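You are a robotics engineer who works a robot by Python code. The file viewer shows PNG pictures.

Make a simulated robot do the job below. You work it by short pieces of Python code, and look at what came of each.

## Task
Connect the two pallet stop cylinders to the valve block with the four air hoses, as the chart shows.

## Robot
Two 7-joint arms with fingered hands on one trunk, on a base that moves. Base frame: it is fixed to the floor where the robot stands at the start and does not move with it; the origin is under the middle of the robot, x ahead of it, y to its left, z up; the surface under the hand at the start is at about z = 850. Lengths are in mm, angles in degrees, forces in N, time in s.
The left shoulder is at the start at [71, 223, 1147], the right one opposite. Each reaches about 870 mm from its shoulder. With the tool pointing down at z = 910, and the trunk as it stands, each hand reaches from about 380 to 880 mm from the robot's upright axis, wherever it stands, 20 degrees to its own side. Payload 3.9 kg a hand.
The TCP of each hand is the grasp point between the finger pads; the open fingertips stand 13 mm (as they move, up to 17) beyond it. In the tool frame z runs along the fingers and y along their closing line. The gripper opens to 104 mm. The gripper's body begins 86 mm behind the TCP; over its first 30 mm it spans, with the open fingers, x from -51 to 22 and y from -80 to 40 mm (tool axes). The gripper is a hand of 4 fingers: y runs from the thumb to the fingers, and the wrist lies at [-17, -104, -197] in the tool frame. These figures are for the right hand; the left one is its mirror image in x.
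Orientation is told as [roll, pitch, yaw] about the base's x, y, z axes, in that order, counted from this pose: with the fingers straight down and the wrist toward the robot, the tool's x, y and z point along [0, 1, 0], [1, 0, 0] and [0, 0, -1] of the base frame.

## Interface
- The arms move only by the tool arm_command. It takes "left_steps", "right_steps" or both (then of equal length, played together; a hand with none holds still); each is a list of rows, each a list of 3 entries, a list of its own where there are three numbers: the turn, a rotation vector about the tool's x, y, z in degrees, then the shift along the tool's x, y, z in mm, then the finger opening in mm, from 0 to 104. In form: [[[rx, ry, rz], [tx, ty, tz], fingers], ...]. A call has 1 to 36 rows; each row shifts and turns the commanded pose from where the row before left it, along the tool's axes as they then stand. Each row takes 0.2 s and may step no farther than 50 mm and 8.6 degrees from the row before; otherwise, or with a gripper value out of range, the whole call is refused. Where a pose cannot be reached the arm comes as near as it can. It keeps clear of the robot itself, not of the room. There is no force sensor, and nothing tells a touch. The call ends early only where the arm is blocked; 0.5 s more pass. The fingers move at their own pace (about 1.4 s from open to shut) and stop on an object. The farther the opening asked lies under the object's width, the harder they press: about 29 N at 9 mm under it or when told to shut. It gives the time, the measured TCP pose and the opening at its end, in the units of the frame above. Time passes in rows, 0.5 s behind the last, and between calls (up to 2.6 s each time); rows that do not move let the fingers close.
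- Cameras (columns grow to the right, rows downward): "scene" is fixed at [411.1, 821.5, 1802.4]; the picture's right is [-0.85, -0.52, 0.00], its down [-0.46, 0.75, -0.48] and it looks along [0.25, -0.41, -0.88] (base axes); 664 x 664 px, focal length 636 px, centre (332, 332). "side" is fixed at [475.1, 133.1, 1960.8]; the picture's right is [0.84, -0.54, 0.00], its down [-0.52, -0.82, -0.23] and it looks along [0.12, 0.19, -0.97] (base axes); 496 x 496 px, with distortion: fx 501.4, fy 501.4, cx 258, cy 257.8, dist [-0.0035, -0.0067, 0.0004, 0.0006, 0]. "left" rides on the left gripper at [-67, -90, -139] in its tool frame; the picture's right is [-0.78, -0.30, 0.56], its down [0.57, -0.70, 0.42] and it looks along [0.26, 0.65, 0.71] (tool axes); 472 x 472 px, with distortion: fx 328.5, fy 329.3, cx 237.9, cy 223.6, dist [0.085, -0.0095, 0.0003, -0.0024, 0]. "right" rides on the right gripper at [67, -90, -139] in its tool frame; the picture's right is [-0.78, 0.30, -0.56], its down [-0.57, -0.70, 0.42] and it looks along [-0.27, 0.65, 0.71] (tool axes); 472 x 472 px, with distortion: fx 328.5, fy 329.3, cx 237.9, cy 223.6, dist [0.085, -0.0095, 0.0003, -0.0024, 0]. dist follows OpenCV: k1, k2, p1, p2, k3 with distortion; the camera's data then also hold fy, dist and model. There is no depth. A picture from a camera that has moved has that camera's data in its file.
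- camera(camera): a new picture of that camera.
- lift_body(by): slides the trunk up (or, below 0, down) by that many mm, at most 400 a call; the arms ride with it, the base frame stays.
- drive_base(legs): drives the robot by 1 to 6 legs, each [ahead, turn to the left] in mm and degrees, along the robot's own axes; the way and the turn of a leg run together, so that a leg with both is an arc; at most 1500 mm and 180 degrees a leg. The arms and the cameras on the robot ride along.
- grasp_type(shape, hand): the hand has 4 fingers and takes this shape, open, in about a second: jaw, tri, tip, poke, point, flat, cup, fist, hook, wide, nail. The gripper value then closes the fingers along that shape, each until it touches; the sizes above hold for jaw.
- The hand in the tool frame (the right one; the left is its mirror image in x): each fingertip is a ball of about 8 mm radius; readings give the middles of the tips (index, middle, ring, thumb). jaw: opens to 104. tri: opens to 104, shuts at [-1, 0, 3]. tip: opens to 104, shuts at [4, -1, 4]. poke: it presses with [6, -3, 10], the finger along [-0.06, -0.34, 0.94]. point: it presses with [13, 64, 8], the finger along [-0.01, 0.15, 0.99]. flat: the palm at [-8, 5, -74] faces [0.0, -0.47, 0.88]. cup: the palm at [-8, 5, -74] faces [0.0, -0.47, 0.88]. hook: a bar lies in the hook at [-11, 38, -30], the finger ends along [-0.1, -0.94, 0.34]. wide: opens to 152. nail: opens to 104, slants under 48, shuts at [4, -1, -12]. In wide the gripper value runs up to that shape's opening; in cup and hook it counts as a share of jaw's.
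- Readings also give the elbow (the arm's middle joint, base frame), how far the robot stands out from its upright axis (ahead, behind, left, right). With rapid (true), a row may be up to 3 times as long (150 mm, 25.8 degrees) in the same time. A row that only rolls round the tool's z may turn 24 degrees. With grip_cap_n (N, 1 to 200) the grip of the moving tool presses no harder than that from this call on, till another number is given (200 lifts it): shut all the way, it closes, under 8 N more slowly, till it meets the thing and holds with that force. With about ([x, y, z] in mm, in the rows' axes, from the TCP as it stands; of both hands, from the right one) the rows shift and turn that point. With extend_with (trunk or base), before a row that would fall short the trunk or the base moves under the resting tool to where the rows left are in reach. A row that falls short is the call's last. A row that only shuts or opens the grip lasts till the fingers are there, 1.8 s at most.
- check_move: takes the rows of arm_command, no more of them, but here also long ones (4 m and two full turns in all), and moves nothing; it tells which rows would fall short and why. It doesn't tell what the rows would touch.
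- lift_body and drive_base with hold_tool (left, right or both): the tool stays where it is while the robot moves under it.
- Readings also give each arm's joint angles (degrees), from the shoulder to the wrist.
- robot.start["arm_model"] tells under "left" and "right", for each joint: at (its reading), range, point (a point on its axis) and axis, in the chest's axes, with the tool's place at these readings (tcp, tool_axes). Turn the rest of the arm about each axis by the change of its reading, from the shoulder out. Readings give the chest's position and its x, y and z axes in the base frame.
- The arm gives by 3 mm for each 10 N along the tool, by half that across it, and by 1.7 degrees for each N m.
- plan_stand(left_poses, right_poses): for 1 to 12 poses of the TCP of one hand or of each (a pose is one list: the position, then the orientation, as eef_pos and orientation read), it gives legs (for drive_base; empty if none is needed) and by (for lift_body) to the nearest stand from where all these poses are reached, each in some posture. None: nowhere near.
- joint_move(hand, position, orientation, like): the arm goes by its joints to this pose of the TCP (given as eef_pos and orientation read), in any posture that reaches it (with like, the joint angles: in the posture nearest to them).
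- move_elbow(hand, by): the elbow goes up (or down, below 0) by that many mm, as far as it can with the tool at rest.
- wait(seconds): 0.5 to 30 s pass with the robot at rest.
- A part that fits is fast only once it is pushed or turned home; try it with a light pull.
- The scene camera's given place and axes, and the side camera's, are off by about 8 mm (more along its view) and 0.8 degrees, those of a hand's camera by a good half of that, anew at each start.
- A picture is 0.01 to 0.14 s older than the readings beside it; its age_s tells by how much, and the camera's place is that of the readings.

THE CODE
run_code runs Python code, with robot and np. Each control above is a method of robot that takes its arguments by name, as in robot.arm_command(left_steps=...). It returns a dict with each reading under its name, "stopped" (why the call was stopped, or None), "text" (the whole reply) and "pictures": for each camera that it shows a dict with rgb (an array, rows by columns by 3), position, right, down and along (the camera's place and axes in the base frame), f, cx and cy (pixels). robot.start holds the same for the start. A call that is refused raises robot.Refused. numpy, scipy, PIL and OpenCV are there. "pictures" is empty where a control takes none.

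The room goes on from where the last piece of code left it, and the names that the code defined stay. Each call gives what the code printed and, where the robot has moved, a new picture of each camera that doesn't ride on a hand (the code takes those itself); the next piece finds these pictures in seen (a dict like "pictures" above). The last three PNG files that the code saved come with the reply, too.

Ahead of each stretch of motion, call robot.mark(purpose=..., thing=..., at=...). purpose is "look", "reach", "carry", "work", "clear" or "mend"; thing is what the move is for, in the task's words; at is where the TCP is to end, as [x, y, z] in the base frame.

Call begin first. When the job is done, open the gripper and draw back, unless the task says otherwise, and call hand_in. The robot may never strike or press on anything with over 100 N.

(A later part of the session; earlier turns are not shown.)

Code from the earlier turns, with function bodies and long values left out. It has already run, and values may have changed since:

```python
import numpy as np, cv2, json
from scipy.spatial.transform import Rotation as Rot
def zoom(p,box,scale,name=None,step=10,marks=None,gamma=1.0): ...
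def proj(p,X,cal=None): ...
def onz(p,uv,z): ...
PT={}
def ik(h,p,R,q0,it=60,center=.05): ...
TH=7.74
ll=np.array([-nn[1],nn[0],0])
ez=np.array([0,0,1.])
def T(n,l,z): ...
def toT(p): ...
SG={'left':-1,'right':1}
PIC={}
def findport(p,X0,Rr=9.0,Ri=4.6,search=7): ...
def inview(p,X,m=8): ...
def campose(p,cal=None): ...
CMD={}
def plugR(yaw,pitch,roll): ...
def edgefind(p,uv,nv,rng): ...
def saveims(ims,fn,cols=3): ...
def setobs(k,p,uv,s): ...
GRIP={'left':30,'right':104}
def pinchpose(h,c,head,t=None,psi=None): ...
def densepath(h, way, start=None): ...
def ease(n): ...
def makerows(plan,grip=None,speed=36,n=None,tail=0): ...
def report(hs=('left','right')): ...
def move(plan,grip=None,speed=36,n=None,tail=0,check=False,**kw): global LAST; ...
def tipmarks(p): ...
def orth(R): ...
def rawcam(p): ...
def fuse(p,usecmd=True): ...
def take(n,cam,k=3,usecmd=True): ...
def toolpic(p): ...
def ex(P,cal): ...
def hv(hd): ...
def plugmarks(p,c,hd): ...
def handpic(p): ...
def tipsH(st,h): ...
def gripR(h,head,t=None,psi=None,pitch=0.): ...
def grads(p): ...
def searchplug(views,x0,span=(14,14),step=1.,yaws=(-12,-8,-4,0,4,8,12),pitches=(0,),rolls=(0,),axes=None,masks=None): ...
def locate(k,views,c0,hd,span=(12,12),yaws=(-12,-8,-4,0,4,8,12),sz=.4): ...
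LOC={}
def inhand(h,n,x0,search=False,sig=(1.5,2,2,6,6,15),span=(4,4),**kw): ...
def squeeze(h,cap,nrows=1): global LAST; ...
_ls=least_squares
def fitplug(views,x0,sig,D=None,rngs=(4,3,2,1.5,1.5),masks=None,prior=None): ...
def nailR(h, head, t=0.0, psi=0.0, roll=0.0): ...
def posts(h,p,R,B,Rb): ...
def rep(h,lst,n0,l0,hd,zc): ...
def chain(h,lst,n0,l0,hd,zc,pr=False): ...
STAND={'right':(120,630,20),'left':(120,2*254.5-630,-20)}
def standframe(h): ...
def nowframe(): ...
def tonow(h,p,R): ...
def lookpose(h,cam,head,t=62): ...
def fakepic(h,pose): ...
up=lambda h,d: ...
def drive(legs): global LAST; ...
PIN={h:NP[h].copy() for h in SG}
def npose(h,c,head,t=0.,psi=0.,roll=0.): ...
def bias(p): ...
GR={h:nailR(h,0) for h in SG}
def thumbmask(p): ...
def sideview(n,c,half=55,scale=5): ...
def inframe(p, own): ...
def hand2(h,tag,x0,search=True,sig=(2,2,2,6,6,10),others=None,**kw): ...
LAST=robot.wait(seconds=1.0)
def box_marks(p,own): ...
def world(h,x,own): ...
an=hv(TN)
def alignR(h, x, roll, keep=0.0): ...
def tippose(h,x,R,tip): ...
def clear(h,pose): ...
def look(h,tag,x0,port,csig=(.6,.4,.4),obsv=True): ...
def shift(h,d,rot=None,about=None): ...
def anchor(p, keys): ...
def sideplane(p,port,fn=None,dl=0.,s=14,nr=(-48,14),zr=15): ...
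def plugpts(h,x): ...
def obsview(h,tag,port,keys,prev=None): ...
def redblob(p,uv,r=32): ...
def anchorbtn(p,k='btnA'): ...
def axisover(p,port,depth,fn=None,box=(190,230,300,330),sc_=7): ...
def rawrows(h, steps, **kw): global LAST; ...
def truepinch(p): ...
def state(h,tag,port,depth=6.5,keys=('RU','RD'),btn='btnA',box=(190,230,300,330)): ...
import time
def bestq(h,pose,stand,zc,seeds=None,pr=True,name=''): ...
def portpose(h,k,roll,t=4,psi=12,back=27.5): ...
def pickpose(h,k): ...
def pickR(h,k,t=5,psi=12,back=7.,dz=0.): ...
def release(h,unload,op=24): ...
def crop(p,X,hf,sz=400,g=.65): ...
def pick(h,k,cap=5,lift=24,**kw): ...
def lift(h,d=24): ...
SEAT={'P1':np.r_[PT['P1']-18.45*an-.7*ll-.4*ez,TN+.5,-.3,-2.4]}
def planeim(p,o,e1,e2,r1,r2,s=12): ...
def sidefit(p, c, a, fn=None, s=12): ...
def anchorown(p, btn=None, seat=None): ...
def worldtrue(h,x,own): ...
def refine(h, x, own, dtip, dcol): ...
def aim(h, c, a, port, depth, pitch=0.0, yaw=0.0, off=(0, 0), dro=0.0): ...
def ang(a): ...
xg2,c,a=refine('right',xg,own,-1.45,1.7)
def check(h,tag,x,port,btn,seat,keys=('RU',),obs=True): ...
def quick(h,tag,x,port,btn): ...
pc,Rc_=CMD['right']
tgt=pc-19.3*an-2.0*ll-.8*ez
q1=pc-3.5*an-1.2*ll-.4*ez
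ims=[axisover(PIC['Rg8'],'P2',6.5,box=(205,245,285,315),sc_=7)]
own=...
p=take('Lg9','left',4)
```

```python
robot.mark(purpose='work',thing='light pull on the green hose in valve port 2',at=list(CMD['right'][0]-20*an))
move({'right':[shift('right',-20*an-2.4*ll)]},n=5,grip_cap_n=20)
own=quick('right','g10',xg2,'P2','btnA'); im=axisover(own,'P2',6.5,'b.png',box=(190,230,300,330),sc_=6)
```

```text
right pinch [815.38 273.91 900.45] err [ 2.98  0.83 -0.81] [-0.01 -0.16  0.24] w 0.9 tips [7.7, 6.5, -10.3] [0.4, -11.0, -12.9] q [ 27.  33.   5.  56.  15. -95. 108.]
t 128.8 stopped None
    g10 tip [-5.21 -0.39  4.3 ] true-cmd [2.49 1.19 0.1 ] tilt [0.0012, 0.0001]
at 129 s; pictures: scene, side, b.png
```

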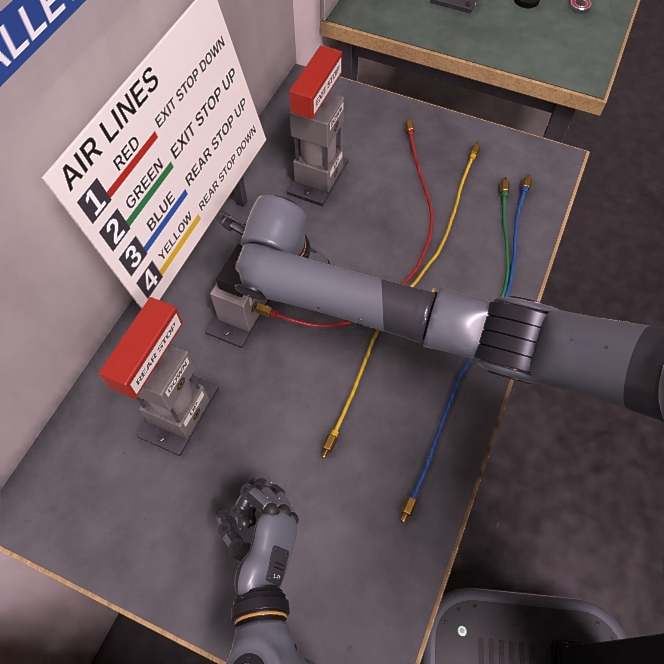

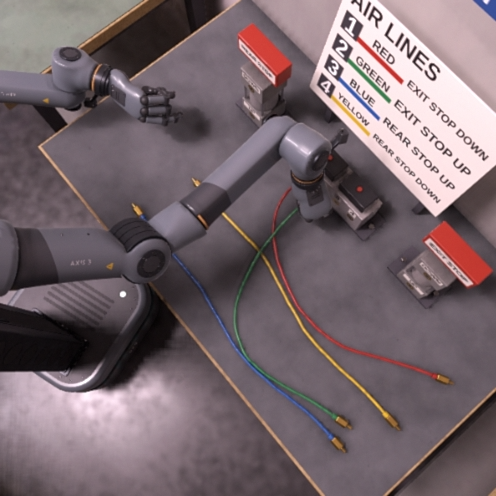

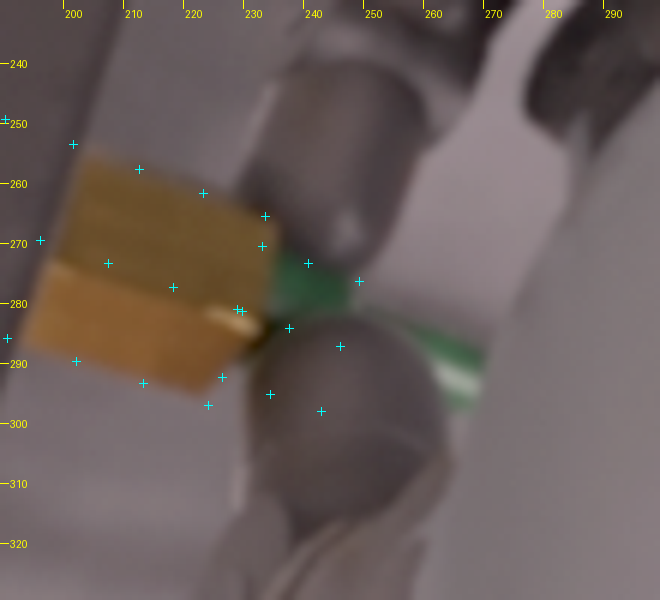

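```python
sc=take('sc_h','scene',5); sd=take('sd_h','side',5); ims=[]
for k,(u,hd) in {'grnR':((505,187),-75),'bluR':((527,183),-92),'yelR':((475,150),-89),'redR':((409,127),-70)}.items():
    c0=onz(sc,np.array(u,float),858); ims+=locate(k,[sc,sd],c0,TH+hd,span=(8,8),yaws=np.arange(-16,17,4))
saveims([cv2.resize(i,(300,300)) for i in ims],'a.png',4)
for u in ((322,28),(603,100),(640,0),(325,0)):
    print(u,[toT(onz(sc,np.array(u,float),z)).round(0) for z in (800,850,900)])
print(LAST['stands out'])
```

```text
grnR [ 552.26 -125.92  857.96] [-74.24  -0.     0.03] [0.13 0.22 0.31 0.52 0.29 0.89]
bluR [ 516.43 -151.59  857.85] [-86.91   0.     0.09] [0.13 0.22 0.32 0.53 0.29 0.9 ]
yelR [ 633.06 -192.24  858.15] [-88.73  -0.08   0.24] [0.14 0.24 0.32 0.55 0.29 0.91]
redR [ 773.3  -200.32  858.05] [-62.41  -0.07   0.31] [0.18 0.23 0.31 0.55 0.29 0.9 ]
(322, 28) [array([1096., -483.,  800.]), array([1067., -420.,  850.]), array([1038., -358.,  900.])]
(603, 100) [array([ 427., -511.,  800.]), array([ 432., -447.,  850.]), array([ 436., -383.,  900.])]
(640, 0) [array([ 420., -898.,  800.]), array([ 425., -815.,  850.]), array([ 430., -731.,  900.])]
(325, 0) [array([1133., -583.,  800.]), array([1102., -515.,  850.]), array([1071., -448.,  900.])]
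[645.0, 237.0, 327.0, 616.0]
at 129 s; pictures: a.png
```

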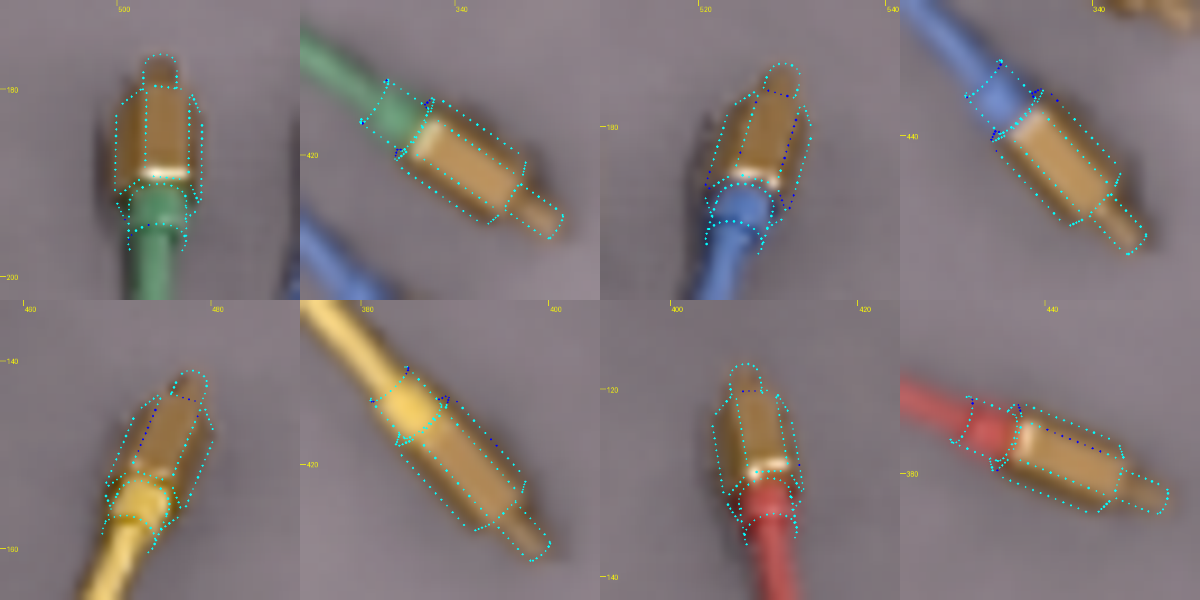

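```python
LP={k:pickR('left',k) for k in ('bluR','yelR','grnR','redR')}
for k,r in (('P3',-18),('P4',-18),('EU',0),('ED',0)): LP[k]=portpose('left',k,r,t=2,psi=17,back=24)
SEED2=([30,27,5,55,10,-94,116],[-8,35,-55,116,-24,-79,95],[60,55,-95,62,70,-80,137],[50,60,-80,60,70,-60,100])
t0=time.time(); res=[]
for l0,hd in ((-121,-20),(-121,0),(-50,-20),(-200,-10),(-200,10),(-120,-35),(-30,-35)):
    for zc in (1327,1250):
        sc_=[bestq('left',LP[k],(120,l0,hd),zc,seeds=SEED2,pr=False)[0] for k in LP]; print(l0,hd,zc,np.round(sc_))
print(time.time()-t0)
```

```text
-121 -20 1327 [32. 38. 28. 37. 23. 20. 20. 14.]
-121 -20 1250 [13. 27. 13. 34. 21. 19. 15. 14.]
-121 0 1327 [ 32.  31.  28.   1. -99. -99. -99. -99.]
-121 0 1250 [ 22.  37.  24.  16. -99. -99. -99. -99.]
-50 -20 1327 [ 27.  38.  23.  27.  19.  18. -99.  15.]
-50 -20 1250 [17. 34. 14. 34. 16. 14. 15. 15.]
-200 -10 1327 [ 29.  41.  32.  39. -99. -99. -99.  22.]
-200 -10 1250 [12. 29. 15. 39. 30. 23. 22. 21.]
-200 10 1327 [ 37.  33.  36.  -0. -99. -99. -99. -99.]
-200 10 1250 [ 23.  39.  25.  14. -99. -99. -99. -99.]
-120 -35 1327 [25. 35. 27. 34. 28. 25. 16. 10.]
-120 -35 1250 [ 8. 21.  9. 31. 25. 20. 11. 10.]
-30 -35 1327 [25. 33. 22. 33. 23. 20. 16.  8.]
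-30 -35 1250 [12. 26.  9. 29. 18. 15.  9.  7.]
17.673601627349854
at 129 s; pictures: none, as the robot has not moved
```

```python
for k in LP: bestq('left',LP[k],STAND['left'],1327,seeds=SEED2,name=k)
def rf(p):
    B,Rb=nowframe(); return B+Rb@np.array(p,float)
hd0=LAST['robot x, y, heading'][2]
Ltrav=tonow('left',*pickR('left','bluR',t=2,back=5,dz=110))
Rpark=npose('right',rf([370,-320,1000]),hd0+35,5,12)
print(toT(Ltrav[0]),toT(Rpark[0]))
def simq(h,way,start=None,N=24,q0=None):
    f,L=densepath(h,way,start); B=np.array(LAST['chest position']); Rb=np.array(LAST['chest axes']).T; q=np.array(LAST[h+'_joint angles'] if q0 is None else q0)
    for u in np.linspace(0,1,N+1)[1:]:
        p,R=f(u); q,e,mg,P=ik(h,Rb.T@(p-B),Rb.T@R,q,12,center=.01)
        if round(u*N)%3==0: print('  %.2f'%u,q.round(0),round(e,1),'elbow',toT(Rb@P[3]+B).round(0),'tcp',toT(p).round(0))
pl,Rl=CMD['left']
wl=[Ltrav]
simq('left',wl); move({'left':wl},speed=42,check=True)
pc,Rc_=CMD['right']; pc=pc+2.5*an
wr=[(pc-4*an-Rc_[:,2]*32,Rc_),npose('right',T(720,320,985),TH+12,8,12,10),Rpark]
simq('right',wr)
```

```text
bluR [-14.  22. -50. 112. -32. -80.  90.] 32 elbow [ 241.  165. 1055.]
yelR [  53.   46. -100.  105.   17.  -75.  134.] 38 elbow [ 529.  133. 1212.]
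grnR [ -9.  23. -48. 110. -27. -87. 100.] 28 elbow [ 268.  163. 1054.]
redR [ 55.  31. -86.  72.  33. -78. 132.] 37 elbow [ 528.   55. 1189.]
P3 [ 51.  46. -83.  43.  54. -92. 148.] 23 elbow [ 528.  133. 1211.]
P4 [ 56.  43. -90.  44.  61. -94. 152.] 20 elbow [ 537.  110. 1218.]
EU [  72.   22. -121.   31.  106.  -82.  152.] 20 elbow [ 544.  -14. 1242.]
ED [  94.   36. -130.   61.  115.  -83.  158.] 14 elbow [ 567.   21. 1369.]
[443.71 857.2  956.36] [571.96 439.5  987.69]
  0.12 [ 20.  17. -56.  80. -31.  10.   4.] 0.0 elbow [ 215.  946. 1066.] tcp [684. 652. 955.]
  0.25 [  3.  13. -49.  91. -33.  -1.   3.] 0.0 elbow [ 142.  910. 1042.] tcp [651. 684. 955.]
  0.38 [-13.   3. -43.  99. -38.  -9.   3.] 0.0 elbow [  78.  840. 1040.] tcp [618. 715. 955.]
  0.50 [-28. -10. -40. 105. -46. -15.   5.] 0.0 elbow [  39.  756. 1066.] tcp [583. 745. 955.]
  0.62 [-42. -21. -40. 109. -58. -19.  15.] 0.0 elbow [  26.  689. 1106.] tcp [549. 775. 955.]
  0.75 [-45. -22. -42. 114. -66. -33.  31.] 0.0 elbow [  20.  678. 1117.] tcp [514. 803. 955.]
  0.88 [-43. -21. -43. 118. -64. -52.  40.] 0.0 elbow [  24.  683. 1112.] tcp [478. 831. 955.]
  1.00 [-39. -22. -40. 122. -59. -71.  46.] 0.0 elbow [  39.  689. 1101.] tcp [444. 857. 956.]
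21 rows every row is in reach
left fingertips at the last pose, as now bent (base frame): [[345.0, 929.0, 954.0], [311.0, 912.0, 1003.0], [293.0, 919.0, 1010.0], [310.0, 884.0, 955.0]]
  0.12 [  24.   34.    8.   64.   15. -101.  107.] 0.0 elbow [ 450.  336. 1128.] tcp [803. 267. 926.]
  0.25 [  17.   33.    8.   80.   11. -107.  108.] 0.0 elbow [ 418.  328. 1106.] tcp [776. 283. 951.]
  0.38 [   8.   30.    5.   97.    6. -111.  108.] 0.0 elbow [ 376.  321. 1086.] tcp [737. 308. 968.]
  0.50 [   2.   29.    2.  108.    1. -112.  106.] 0.0 elbow [ 341.  316. 1075.] tcp [702. 332. 975.]
  0.62 [  -4.   28.   -3.  117.   -3. -112.  104.] 0.0 elbow [ 309.  309. 1070.] tcp [670. 356. 980.]
  0.75 [ -10.   29.   -8.  125.   -7. -110.  100.] 0.0 elbow [ 279.  301. 1071.] tcp [637. 382. 984.]
  0.88 [ -16.   30.  -14.  133.  -11. -107.   96.] 0.0 elbow [ 251.  290. 1076.] tcp [605. 410. 987.]
  1.00 [ -21.   32.  -21.  138.  -16. -104.   91.] 0.0 elbow [ 227.  278. 1084.] tcp [572. 440. 988.]
at 129 s; pictures: scene, side
```

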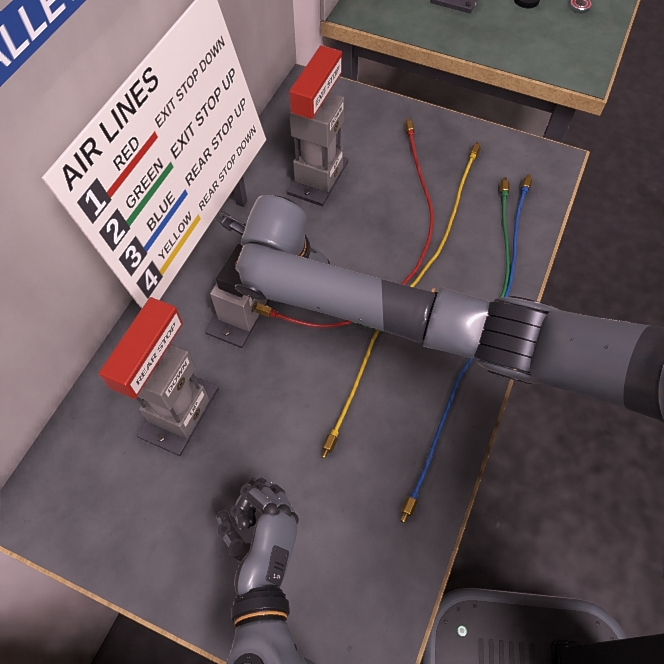

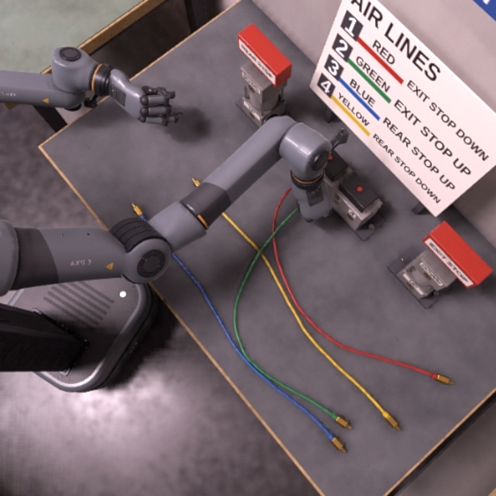

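```python
Rpark=npose('right',rf([420,-300,965]),hd0+55,8,12)
wr=[(pc-4*an-Rc_[:,2]*32,Rc_),npose('right',T(735,325,970),TH+15,8,12,10),Rpark]
robot.mark(purpose='clear',thing='green hose plug in valve port 2',at=list(Rpark[0]))
p_,R_=CMD['right']; rawrows('right',[((pc,R_),0),((pc,R_),24)])
move({'right':wr,'left':wl},grip={'right':28,'left':28},speed=42)
print(LAST['stands out'],LAST['left_elbow'],LAST['right_elbow'])
```

```text
right pinch [814.75 273.59 900.74] err [-0.17  0.51 -0.51] [-0.09  0.03  0.01] w 25.7 tips [9.5, 19.3, -11.6] [-0.2, -20.8, -13.2] q [ 28.  33.   4.  56.  15. -95. 108.]
t 130.0 stopped None
right pinch [614.12 478.08 965.75] err [-0.54  1.05  0.76] [-0.1   0.08 -0.01] w 28.1 tips [9.2, 20.8, -12.6] [0.0, -23.2, -12.8] q [-17.  42. -23. 132.  -5. -84.  86.]
left pinch [444.74 855.07 969.93] err [-1.34  0.74  1.44] [0.04 0.04 0.02] w 26.9 tips [-9.5, 21.6, 5.3] [-0.6, -22.1, 3.4] q [-16.  12. -46. 127. -38. -95.  70.]
t 135.3 stopped None
[476.0, 237.0, 332.0, 483.0] [-67.4, 870.8, 1046.5] [224.8, 274.2, 1107.7]
at 135 s; pictures: scene, side
```

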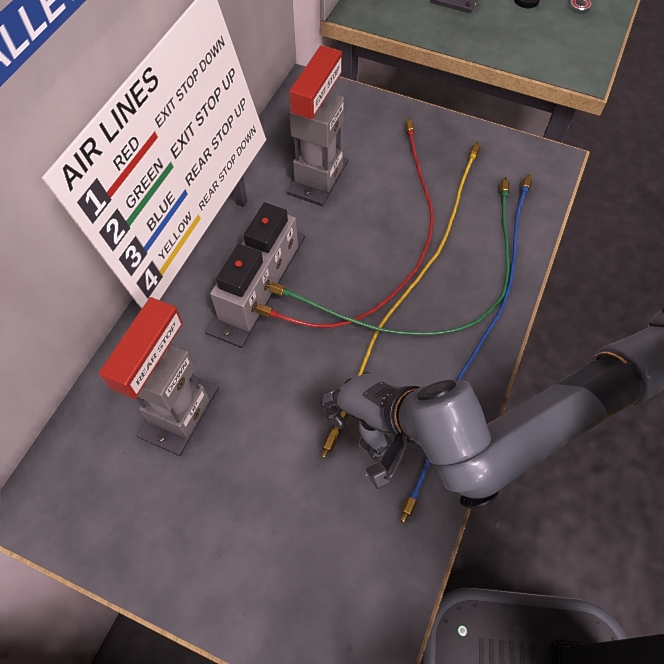

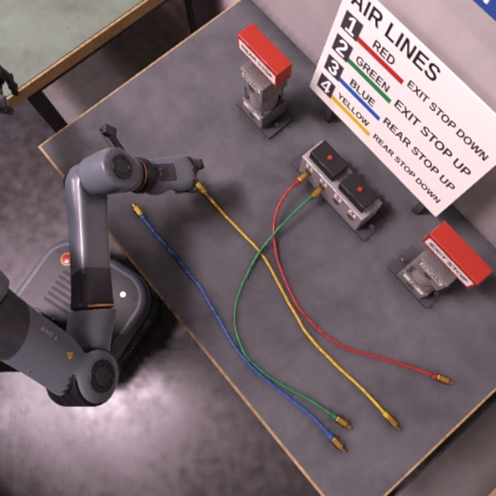

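```python
B,Rb=nowframe(); b=toT(B); hd=LAST['robot x, y, heading'][2]-TH
tg=np.array([120,-125.]); d=tg-b[:2]; dirn=np.degrees(np.arctan2(d[1],d[0]))
legs=[[0,float(dirn-hd)],[float(np.linalg.norm(d)),0],[0,float(-20-dirn)]]; print(b,hd,legs)
robot.mark(purpose='reach',thing='blue hose, right plug',at=list(pickR('left','bluR',t=2,back=5,dz=110)[0]))
drive(legs)
print(LAST['text'][:300])
```

```text
[120.51 626.78   0.  ] 18.560000000000002 [[0, -108.59897650992998], [751.7802705495388, 0], [0, 70.03897650992998]]
[134.5, -111.6, -13.7] [ 118.24 -128.7     0.  ] None
left pinch [ 514.81 -158.05  970.93] err [0.86 5.6  2.44] [0.02 0.1  0.32] w 26.9 tips [-9.5, 21.6, 5.3] [-0.6, -22.1, 3.4] q [-16.  11. -46. 127. -38. -95.  70.]
right pinch [ 403.4  -556.94  965.06] err [2.9  4.15 0.06] [0.2  0.14 0.19] w 28.1 tips [9.2, 20.8, -12.6] [0.0, -23.2, -12.8] q [-17.  42. -23. 132.  -5. -84.  86.]
t 147.1 stopped None
time_s: 147.1
left_eef_pos: [530.9, -83.6, 958.8]
left_orientation: [-1.9, 0.5, 21.8]
left_gripper_width: 26.9
left_shape: tip
left_fingertips: [[-9.5, 21.6, 5.3], [10.1, -3.2, -44.8], [29.4, -6.9, -53.7], [-0.6, -22.1, 3.4]]
left_joint angles: [-15.5, 11.3, -45.9, 126.6, -37.9, -95.4, 70.2]
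left_el
at 147 s; pictures: scene, side
```

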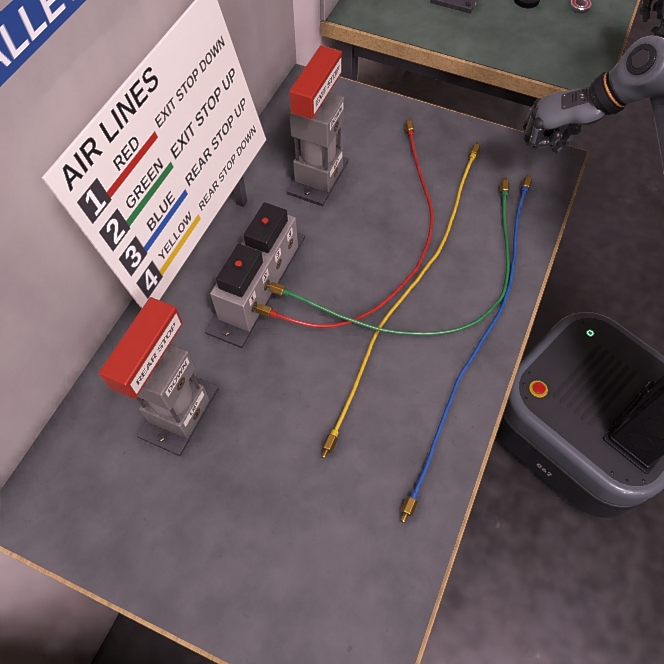

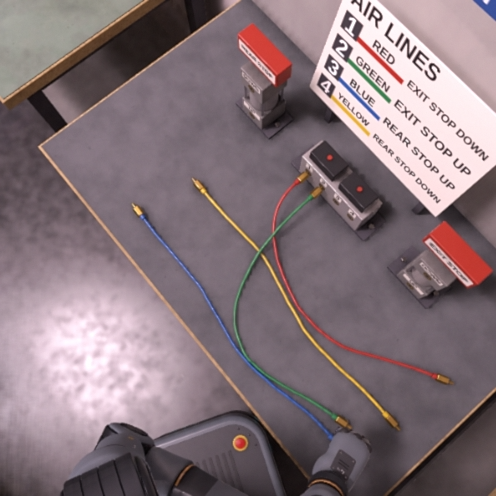

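```python
LAST=robot.grasp_type(shape='nail',hand='left'); GRIP['left']=104
print(LAST['left_gripper_width'],LAST['left_fingertips'])
for h in ('left','right'):
    p=take(h[0].upper()+'s0',h,4,usecmd=False); old=CMD[h]; CMD[h]=p['tool']; print(h,toT(CMD[h][0]-old[0]),np.degrees(Rot.from_matrix(CMD[h][1]@old[1].T).as_rotvec()))
own=PIC['Ls0']; ims=[]
for k in ('bluR','grnR','yelR'):
    if inview(own,LOC[k][:3]):
        x0=searchplug([own],LOC[k],(4,4),.7,yaws=(0,)); x,sg,D,im=fitplug([own],x0,np.array([3,3,.1,2,.3,1]),rngs=(2,1.5,1.5)); print(k,toT(x[:3]-LOC[k][:3]),x[3]-LOC[k][3]); ims+=im
saveims(ims,'a.png'); zoom(own,(0,0,472,472),1.6,'b.png',step=50,gamma=.7)
sc=take('sc_i','scene',5); sd=take('sd_i','side',5)
saveims([crop(sc,T(520,60,858),60,700),crop(sd,T(520,60,858),45,700)],'c.png')
```

```text
91.2 [[-12.0, 58.4, 2.9], [10.1, -3.2, -44.8], [29.4, -6.9, -53.7], [-0.3, -59.0, 2.0]]
left [0.71 4.51 1.89] [0.   0.04 0.19]
right [2.19 4.85 0.15] [0.17 0.15 0.24]
bluR [ 1.    0.11 -0.02] 0.04757033426608359
grnR [ 1.03 -0.07 -0.  ] -1.2361277615695485
yelR [ 0.65 -0.52 -0.01] -1.6913521644118816
at 148 s; pictures: scene, side, a.png, b.png, c.png
```

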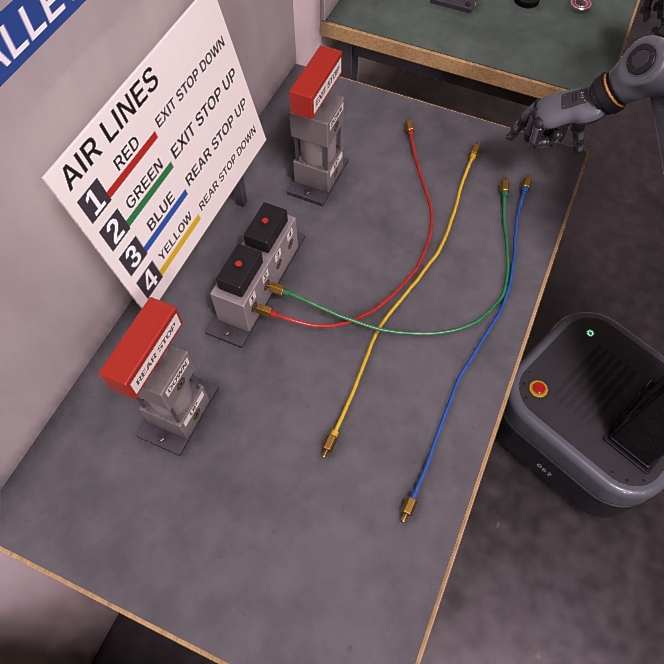

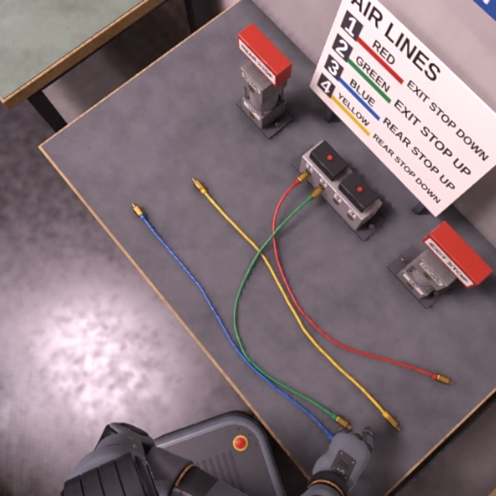

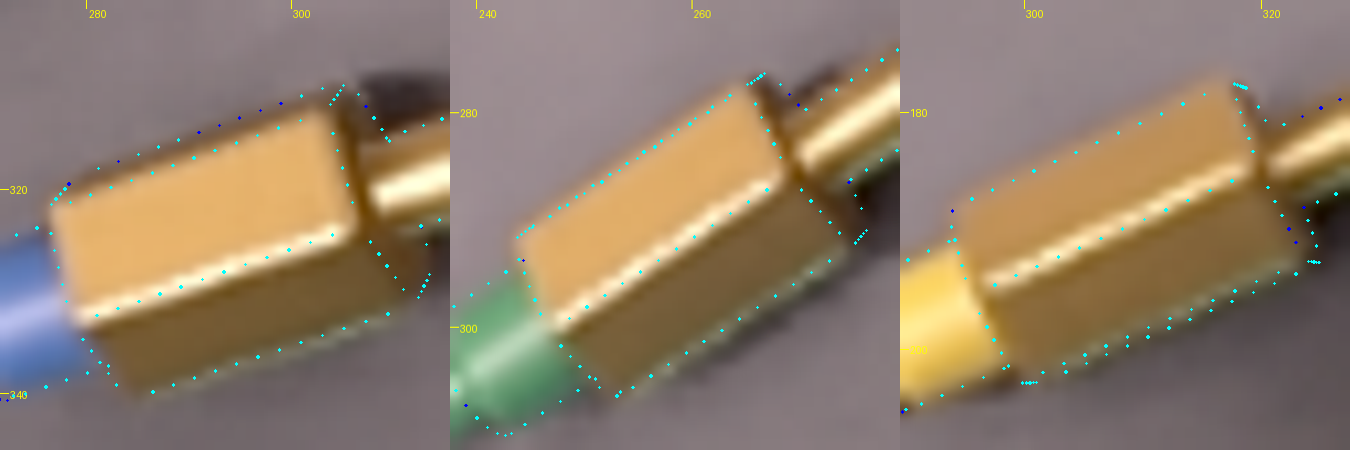

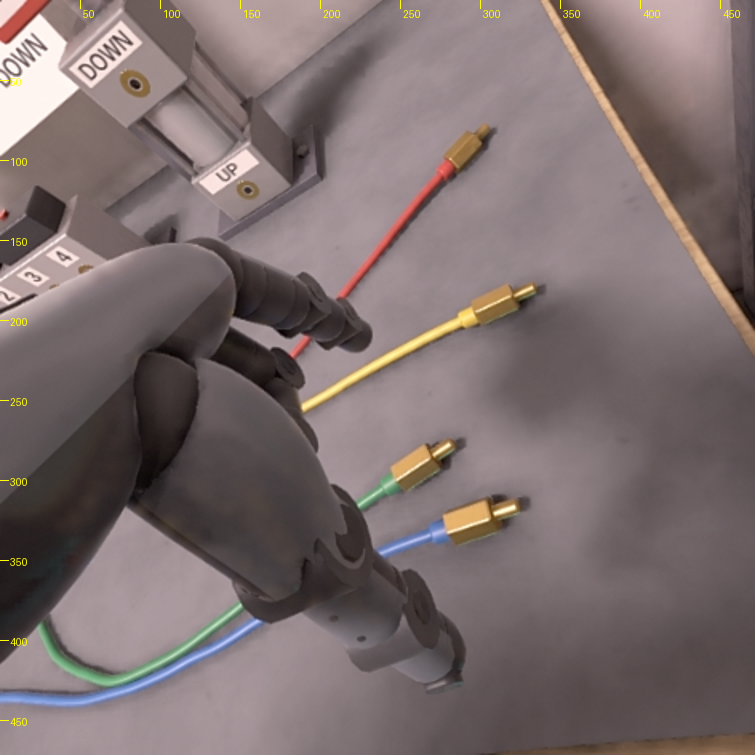

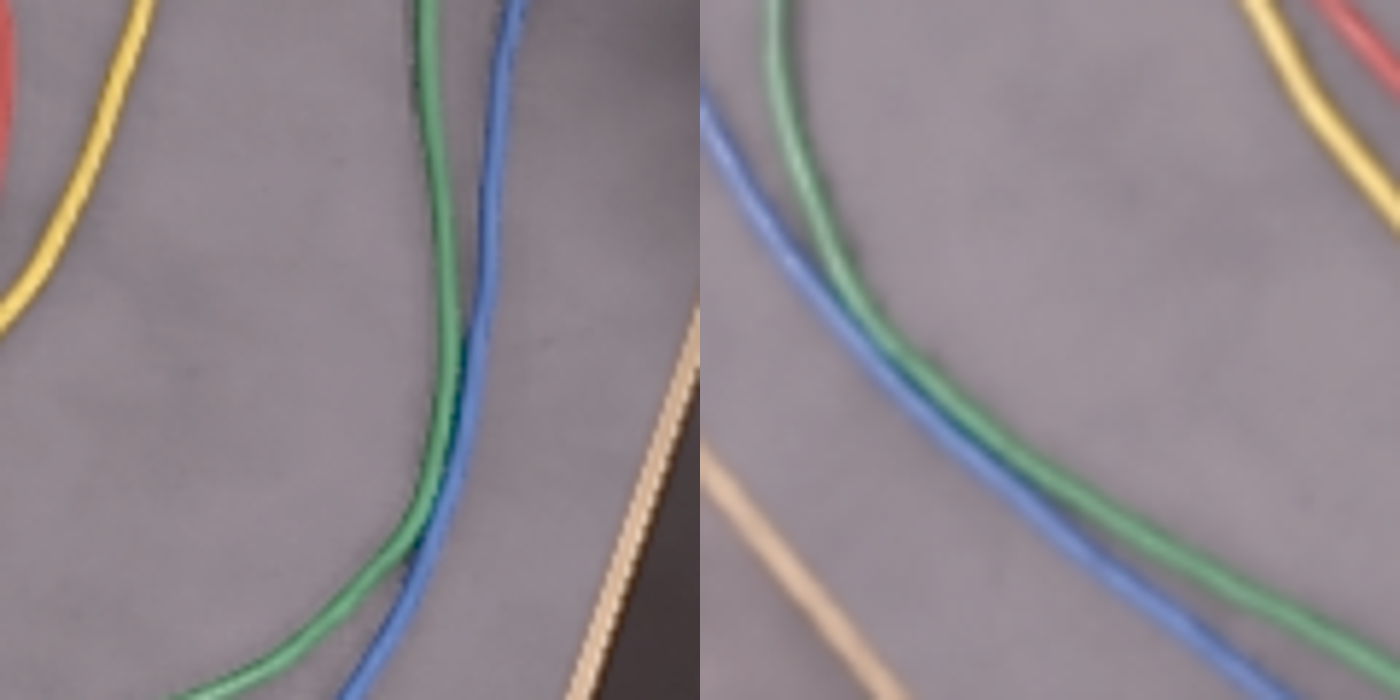

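```python
def anchorall(p,ports=(),plugs=(),sig=(1.2,1.2,1.2,.12,.12,.12),btns=()):
    p['dev']=np.zeros(6); ob=[]
    for k in ports:
        if inview(p,PT[k]):
            uv,s_,X=findport(p,PT[k],10,5,5)
            if s_>.75: ob.append((k,PT[k],uv,.25))
    for k in plugs:
        x0=LOC[k] if k in LOC else SEAT[k]
        if inview(p,x0[:3]):
            x1=searchplug([p],x0,(3,3),.7,yaws=(0,),masks=[thumbmask(p)]); x,sg,D,im=fitplug([p],x1,np.array([3,3,.1,2,.3,1]),rngs=(2,1.5,1.5),masks=[thumbmask(p)]); ob.append((k,x0[:3],proj(p,x[:3]),.6))
    for k in btns:
        if inview(p,PT[k]): ob.append((k,PT[k],redblob(p,proj(p,PT[k])),1.2))
    def f(d):
        p['dev']=d; return np.r_[np.concatenate([(proj(p,X)-uv)/s for k,X,uv,s in ob]),d/np.array(sig)]
    p['dev']=_ls(f,np.zeros(6)).x; print('anchor',p['name'],[(k,(proj(p,X)-uv).round(1).tolist()) for k,X,uv,s in ob],p['dev'])
def truetool(p):
    t,Rc=campose(p); t0,Rc0=campose(dict(p,dev=np.zeros(6))); M=Rc@Rc0.T; x,R=p['tool']; return t+M@(x-t0),M@R
anchorall(own,('EU','ED'),('bluR','grnR','yelR','redR')); tt=truetool(own); print(toT(tt[0]-CMD['left'][0]))
```

```text
anchor Ls0 [('EU', [0.0, -0.1]), ('ED', [0.1, -0.1]), ('bluR', [0.4, 0.1]), ('grnR', [0.1, 0.3]), ('yelR', [-0.6, 0.1]), ('redR', [-0.4, 0.3])] [ 0.16  0.68 -0.28  0.01 -0.02  0.08]
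[-0.69  0.08 -0.11]
at 148 s; pictures: none, as the robot has not moved
```

```python
CMD['left']=tt
kw=dict(t=3,back=6)
robot.mark(purpose='reach',thing='blue hose, right plug',at=list(pickR('left','bluR',**kw)[0]))
move({'left':[pickR('left','bluR',dz=55,**kw),pickR('left','bluR',dz=28,**kw)]},grip={'left':26},n=6)
own=take('Lb0','left',4); anchorall(own,('EU','ED'),('bluR','grnR','yelR')); tt=truetool(own); print('true-cmd',toT(tt[0]-CMD['left'][0]),np.degrees(Rot.from_matrix(tt[1]@CMD['left'][1].T).as_rotvec()))
zoom(own,(130,170,370,410),3.2,'b.png',step=20,gamma=.7)
sc=take('sc_b0','scene',4); saveims([crop(sc,T(530,-140,880),50,700)],'c.png')
```

```text
left pinch [ 516.3  -147.32  884.6 ] err [ 0.17 -1.72 -1.9 ] [-0.04  0.18 -0.11] w 28.3 tips [-8.7, 18.6, -11.6] [-1.5, -24.7, -14.0] q [-20.  15. -44. 116. -37. -82.  80.]
t 149.9 stopped None
anchor Lb0 [('EU', [0.1, -0.1]), ('bluR', [0.3, 0.1]), ('grnR', [-0.1, 0.2]), ('yelR', [-0.7, 0.2])] [0.12 0.4  0.22 0.05 0.04 0.07]
true-cmd [-0.07 -0.53 -1.  ] [-0.02  0.17 -0.16]
at 150 s; pictures: scene, side, b.png, c.png
```

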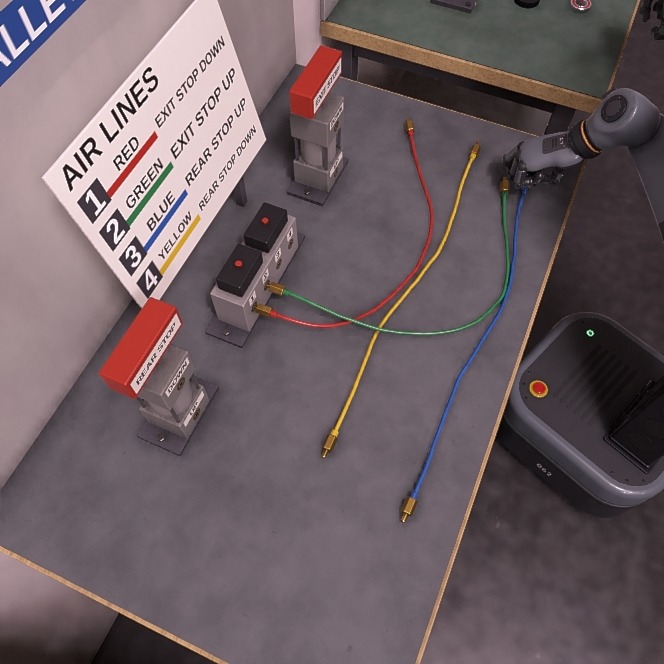

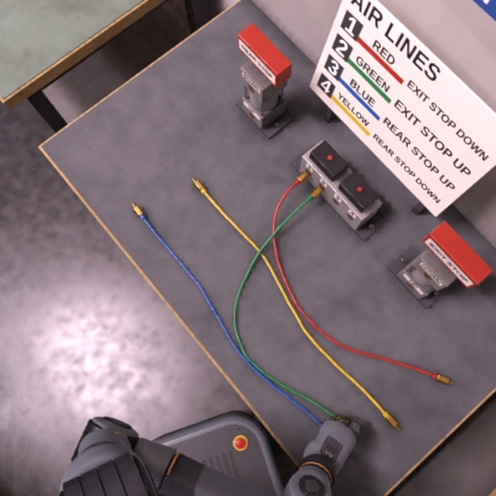

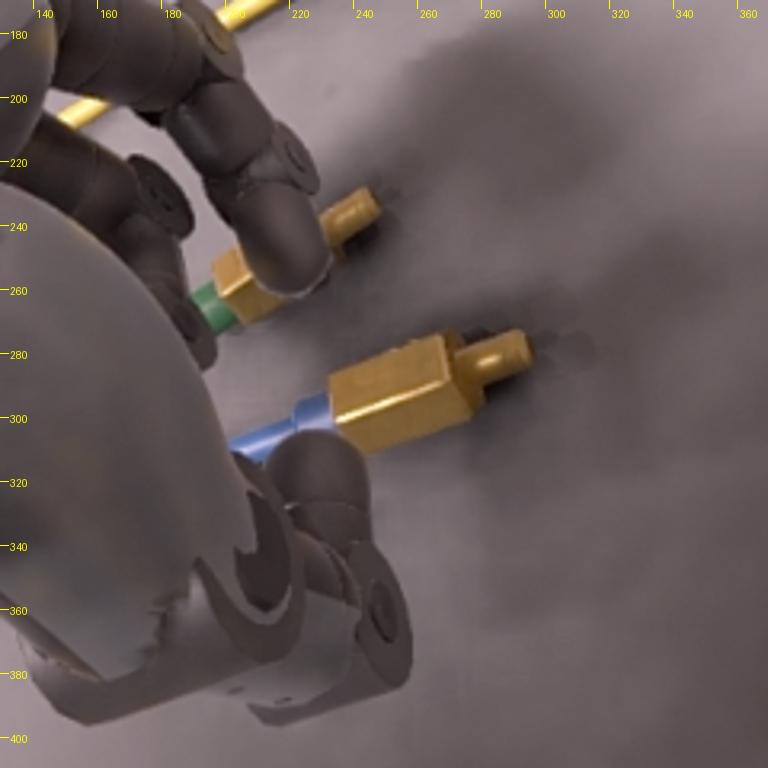

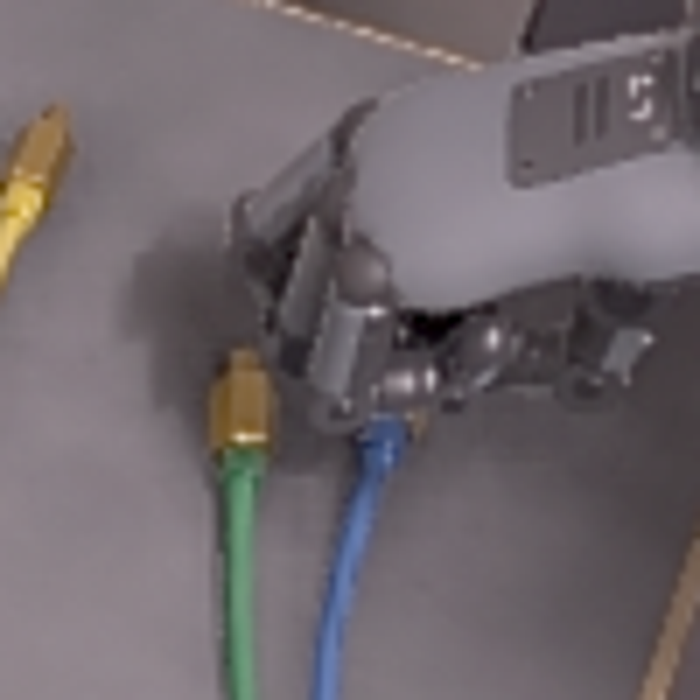

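```python
CMD['left']=(tt[0]-.2*ez,CMD['left'][1])
g=pick('left','bluR',**kw)
x,im0=inhand('left','Lb1',[6,-1.5,-1,-12,-3,0],search=True,span=(2.8,2.8),yaws=(-5,0,5),pitches=(0,),rolls=(-10,0,10))
if 8<LAST['left_gripper_width']<19:
    robot.mark(purpose='carry',thing='blue hose, right plug, to valve port 3',at=list(portpose('left','P3',-18,back=55)[0]))
    lift('left')
    xb,im=inhand('left','Lb2',x,search=True,span=(2.1,2.1),yaws=(-4,0,4),pitches=(-3,2,7),rolls=(-6,0,6,12,18))
    saveims([im0,im,np.array(zoom(PIC['Lb2'],(176,212,306,342),450/130,None,gamma=.6).resize((450,450)))],'a.png')
else: saveims([im0],'a.png')
```

```text
left pinch [ 515.87 -145.15  857.3 ] err [-0.24  0.45 -1.2 ] [ 0.    0.08 -0.11] w 26.5 tips [-9.5, 20.7, -12.0] [0.5, -22.2, -14.2] q [-20.  15. -44. 112. -37. -78.  82.]
t 151.3 stopped None
left pinch [ 515.95 -145.53  857.71] err [-0.2   0.04 -0.8 ] [-0.17  0.23 -0.11] w 14.7 tips [-7.5, 10.6, -13.8] [0.6, -17.9, -14.1] q [-20.  15. -44. 112. -37. -78.  82.]
t 152.6 stopped None
Lb1 plug [  5.04  -3.07   0.31 -10.82  -2.33  11.6 ] sd [0.3  0.43 0.61 0.43 0.67 0.73] tip [29.57 -7.76 -0.71]
   fingertips [[3.5, 11.6, 1.8], [-4.6, -16.9, 2.1]] w 14.7
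left pinch [ 516.37 -143.97  883.61] err [0.21 1.6  1.1 ] [-0.17  0.23 -0.11] w 11.9 tips [-8.3, 10.9, -12.2] [-0.2, -16.9, -13.0] q [-20.  15. -44. 116. -37. -81.  79.]
t 153.7 stopped None
Lb2 plug [  2.92  -1.74  -3.33 -13.5   -1.92   8.26] sd [0.32 0.43 0.62 0.42 0.7  0.77] tip [27.21 -7.57 -4.17]
   fingertips [[4.3, 11.9, 0.2], [-3.8, -15.9, 1.0]] w 11.9
at 154 s; pictures: scene, side, a.png
```

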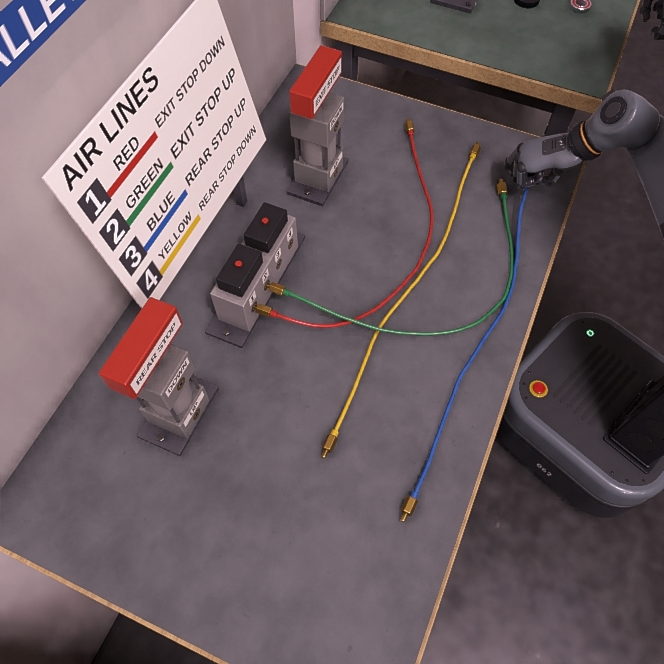

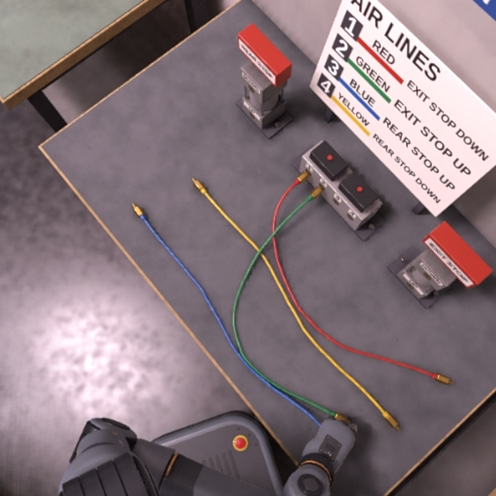

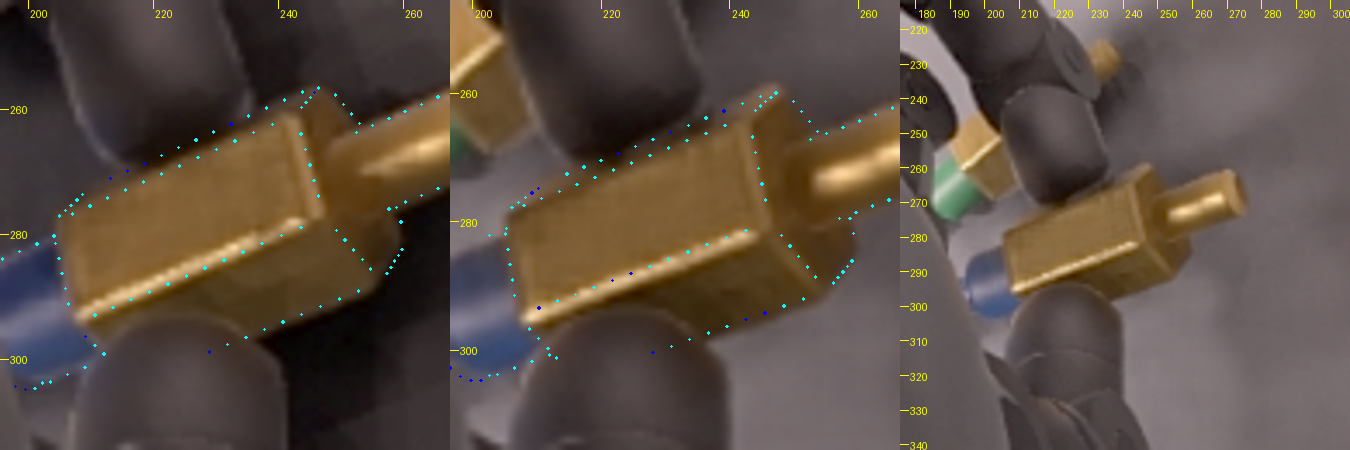

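```python
CAPS=[((4,-11.5,.5),(12.8,-26,3.85),8.3),((12.8,-26,3.85),(15.3,-42,23),9),((15.3,-42,23),(10,-17,72),10.5),((-9,-28.6,16),(-12,-19,66),10),((-32,-28,12),(-35,-19,62),10),
      ((-4,15,1.3),(-.4,35.6,5.2),8.5),((-.4,35.6,5.2),(7,47.5,38),9.5),((7,47.5,38),(10,30,66),12),((5,-5,85),(-5,50,140),18),((-25,-5,85),(-25,50,140),22),((-17,70,150),(-17,104,200),42)]
def segd(p0,p1,q0,q1):
    s=np.linspace(0,1,60)[:,None]; A=p0+(p1-p0)*s; d=q1-q0; t=np.clip((A-q0)@d/(d@d),0,1)[:,None]; return np.linalg.norm(A-(q0+t*d),axis=1).min()
def caps(h,pose):
    p,R=pose; M=R@GR[h].T; o=p+R@PIN[h]; m=np.array([1,SG[h],1]); return [(o+M@(np.array(a)*m),o+M@(np.array(b)*m),r) for a,b,r in CAPS]
def plugat(h,pose,x):
    p,R=pose; M=R@GR[h].T; return p+R@PIN[h]+M@x[:3],M@plugR(*x[3:])[:,0]
def visible(h,pose,x,cam):
    c,a=plugat(h,pose,x); out=[]
    for u in (25,19,12,4,-17):
        X=c+u*a; d=cam-X; d/=np.linalg.norm(d); out.append(round(min(segd(X+4*d,X+260*d,A,B)-r for A,B,r in caps(h,pose)),1))
    return out
def gaps(h,pose,seats=()):
    # least gaps of the hand to the valve block, its solenoids, the cylinders' caps and seated plugs
    boxes={'block':((852.9,960),(159.5,349),(850,942)),'solA':((862.5,920),(265,335),(942,970)),'solB':((862.5,920),(173,243),(942,970))}
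    for nm,k in (('R','RU'),('E','EU')):
        n_,l_,_=toT(PT[k]); boxes[nm+'lo']=((n_+.5,930),(l_-35,l_+35),(850,904)); boxes[nm+'hi']=((n_+.5,930),(l_-35,l_+35),(975,1031)); boxes[nm+'rods']=((n_+5,925),(l_-30,l_+30),(904,975)); boxes[nm+'head']=((869,930),(l_-59,l_+59),(1053,1098))
    out={}; s=np.linspace(0,1,12)[:,None]; C=caps(h,pose)
    for nm,b in boxes.items():
        b=np.array(b); g=[(np.linalg.norm(np.maximum(0,np.maximum(b[:,0]-toT(X),toT(X)-b[:,1])))-r,i) for i,(A,B,r) in enumerate(C) for X in A+(B-A)*s]; g=min(g)
        if g[0]<15: out[nm]=(round(float(g[0]),1),g[1])
    for k in seats:
        g=min(min((segd(PT[k]-6.5*an,PT[k]-30.5*an,A,B)-r-8.3,i),(segd(PT[k]-30*an,PT[k]-90*an-3*ez,A,B)-r-3.6,i)) for i,(A,B,r) in enumerate(C)); out[k]=(round(float(g[0]),1),g[1])
    out['chart']=clear(h,pose)['chart gap']; return out
print('check on green at depth 6.5',gaps('right',PIC['Rg71']['tool'],('P1',)),' red c2',gaps('right',truetool(PIC['Rc2'])))
xb=np.array([4.5,-3,-1.6,-16,2,14.]); SC=campose(PIC['sc_b0'])[0]
for roll in (-18,-12,-6):
    for keep,dep in ((3,3),(3,6.5),(14,8.5)):
        R=alignR('left',xb,roll,keep); ps=tippose('left',xb-[0,0,0,0,keep,0],R,PT['P3']+dep*an); print(roll,keep,dep,gaps('left',ps,('P2',)))
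for keep in (3,10,16):
    R=alignR('left',xb,-15,keep); ps=tippose('left',xb,R,PT['P3']-28*an+22*ez); print(keep,visible('left',ps,xb,SC))
```

```text
check on green at depth 6.5 {'block': (-1.9, 6), 'solA': (2.4, 7), 'P1': (8.5, 6), 'chart': 38.4}  red c2 {'block': (-3.9, 6), 'solA': (3.4, 7), 'chart': 44.9}
-18 3 3 {'block': (-3.8, 7), 'solB': (7.1, 7), 'Ehead': (-0.9, 10), 'P2': (6.6, 1), 'chart': 23.5}
-18 3 6.5 {'block': (-7.3, 7), 'solB': (3.6, 7), 'Ehead': (-3.7, 10), 'P2': (6.6, 1), 'chart': 20.0}
-18 14 8.5 {'block': (-1.4, 7), 'solB': (11.2, 7), 'P2': (6.5, 1), 'chart': 51.9}
-12 3 3 {'block': (-3.8, 7), 'solB': (6.7, 7), 'Ehead': (10.9, 10), 'P2': (3.8, 1), 'chart': 26.0}
-12 3 6.5 {'block': (-7.3, 7), 'solB': (3.2, 7), 'Ehead': (8.8, 10), 'P2': (3.8, 1), 'chart': 22.5}
-12 14 8.5 {'block': (-1.4, 7), 'solB': (10.0, 7), 'P2': (3.8, 1), 'chart': 54.6}
-6 3 3 {'block': (-3.8, 7), 'solB': (6.3, 7), 'P2': (1.3, 1), 'chart': 28.3}
-6 3 6.5 {'block': (-7.3, 7), 'solB': (2.8, 7), 'P2': (1.3, 1), 'chart': 24.8}
-6 14 8.5 {'block': (-1.4, 7), 'solB': (8.7, 7), 'P2': (1.1, 1), 'chart': 56.9}
3 [np.float64(0.1), np.float64(-5.1), np.float64(-9.3), np.float64(-1.7), np.float64(-6.2)]
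10 [np.float64(5.1), np.float64(-0.4), np.float64(-7.0), np.float64(-6.4), np.float64(-8.4)]
16 [np.float64(9.4), np.float64(3.7), np.float64(-2.9), np.float64(-9.8), np.float64(-7.5)]
at 154 s; pictures: none, as the robot has not moved
```

```python
R=alignR('left',xb,-15,17); SO=tippose('left',xb,R,PT['P3']-28*an+24*ez)
wp=[npose('left',T(545,-115,935),TH-78,12,16),npose('left',T(660,40,985),TH-42,20,16,-4),npose('left',T(765,195,950),TH-8,18,16,-12),SO]
print(gaps('left',SO,('P2',))); simq('left',wp)
move({'left':wp},speed=32,check=True)
```

```text
{'P2': (22.4, 1), 'chart': 101.9}
  0.12 [-23.  12. -36. 126. -34. -84.  82.] 0.0 elbow [ 189.  125. 1054.] tcp [ 543. -115.  921.]
  0.25 [-22.  10. -28. 128. -33. -87.  85.] 0.0 elbow [ 192.  114. 1051.] tcp [578. -73. 946.]
  0.38 [-20.   8. -19. 127. -32. -88.  88.] 0.0 elbow [ 205.  104. 1046.] tcp [617. -21. 964.]
  0.50 [-15.   6.  -9. 124. -31. -89.  92.] 0.0 elbow [ 228.   95. 1041.] tcp [656.  34. 972.]
  0.62 [ -9.   6.  -1. 116. -32. -90.  97.] 0.0 elbow [ 260.   88. 1038.] tcp [692.  87. 969.]
  0.75 [ -1.   8.   6. 103. -35. -91. 104.] 0.0 elbow [ 302.   85. 1040.] tcp [728. 142. 957.]
  0.88 [  8.  11.  12.  87. -38. -91. 111.] 0.0 elbow [ 352.   83. 1050.] tcp [762. 194. 939.]
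  1.00 [ 19.  16.  15.  63. -40. -89. 120.] 0.0 elbow [ 412.   80. 1075.] tcp [794. 237. 906.]
19 rows every row is in reach
left fingertips at the last pose, as now bent (base frame): [[755.0, 353.0, 922.0], [733.0, 322.0, 954.0], [716.0, 312.0, 955.0], [758.0, 325.0, 915.0]]
at 154 s; pictures: scene, side
```

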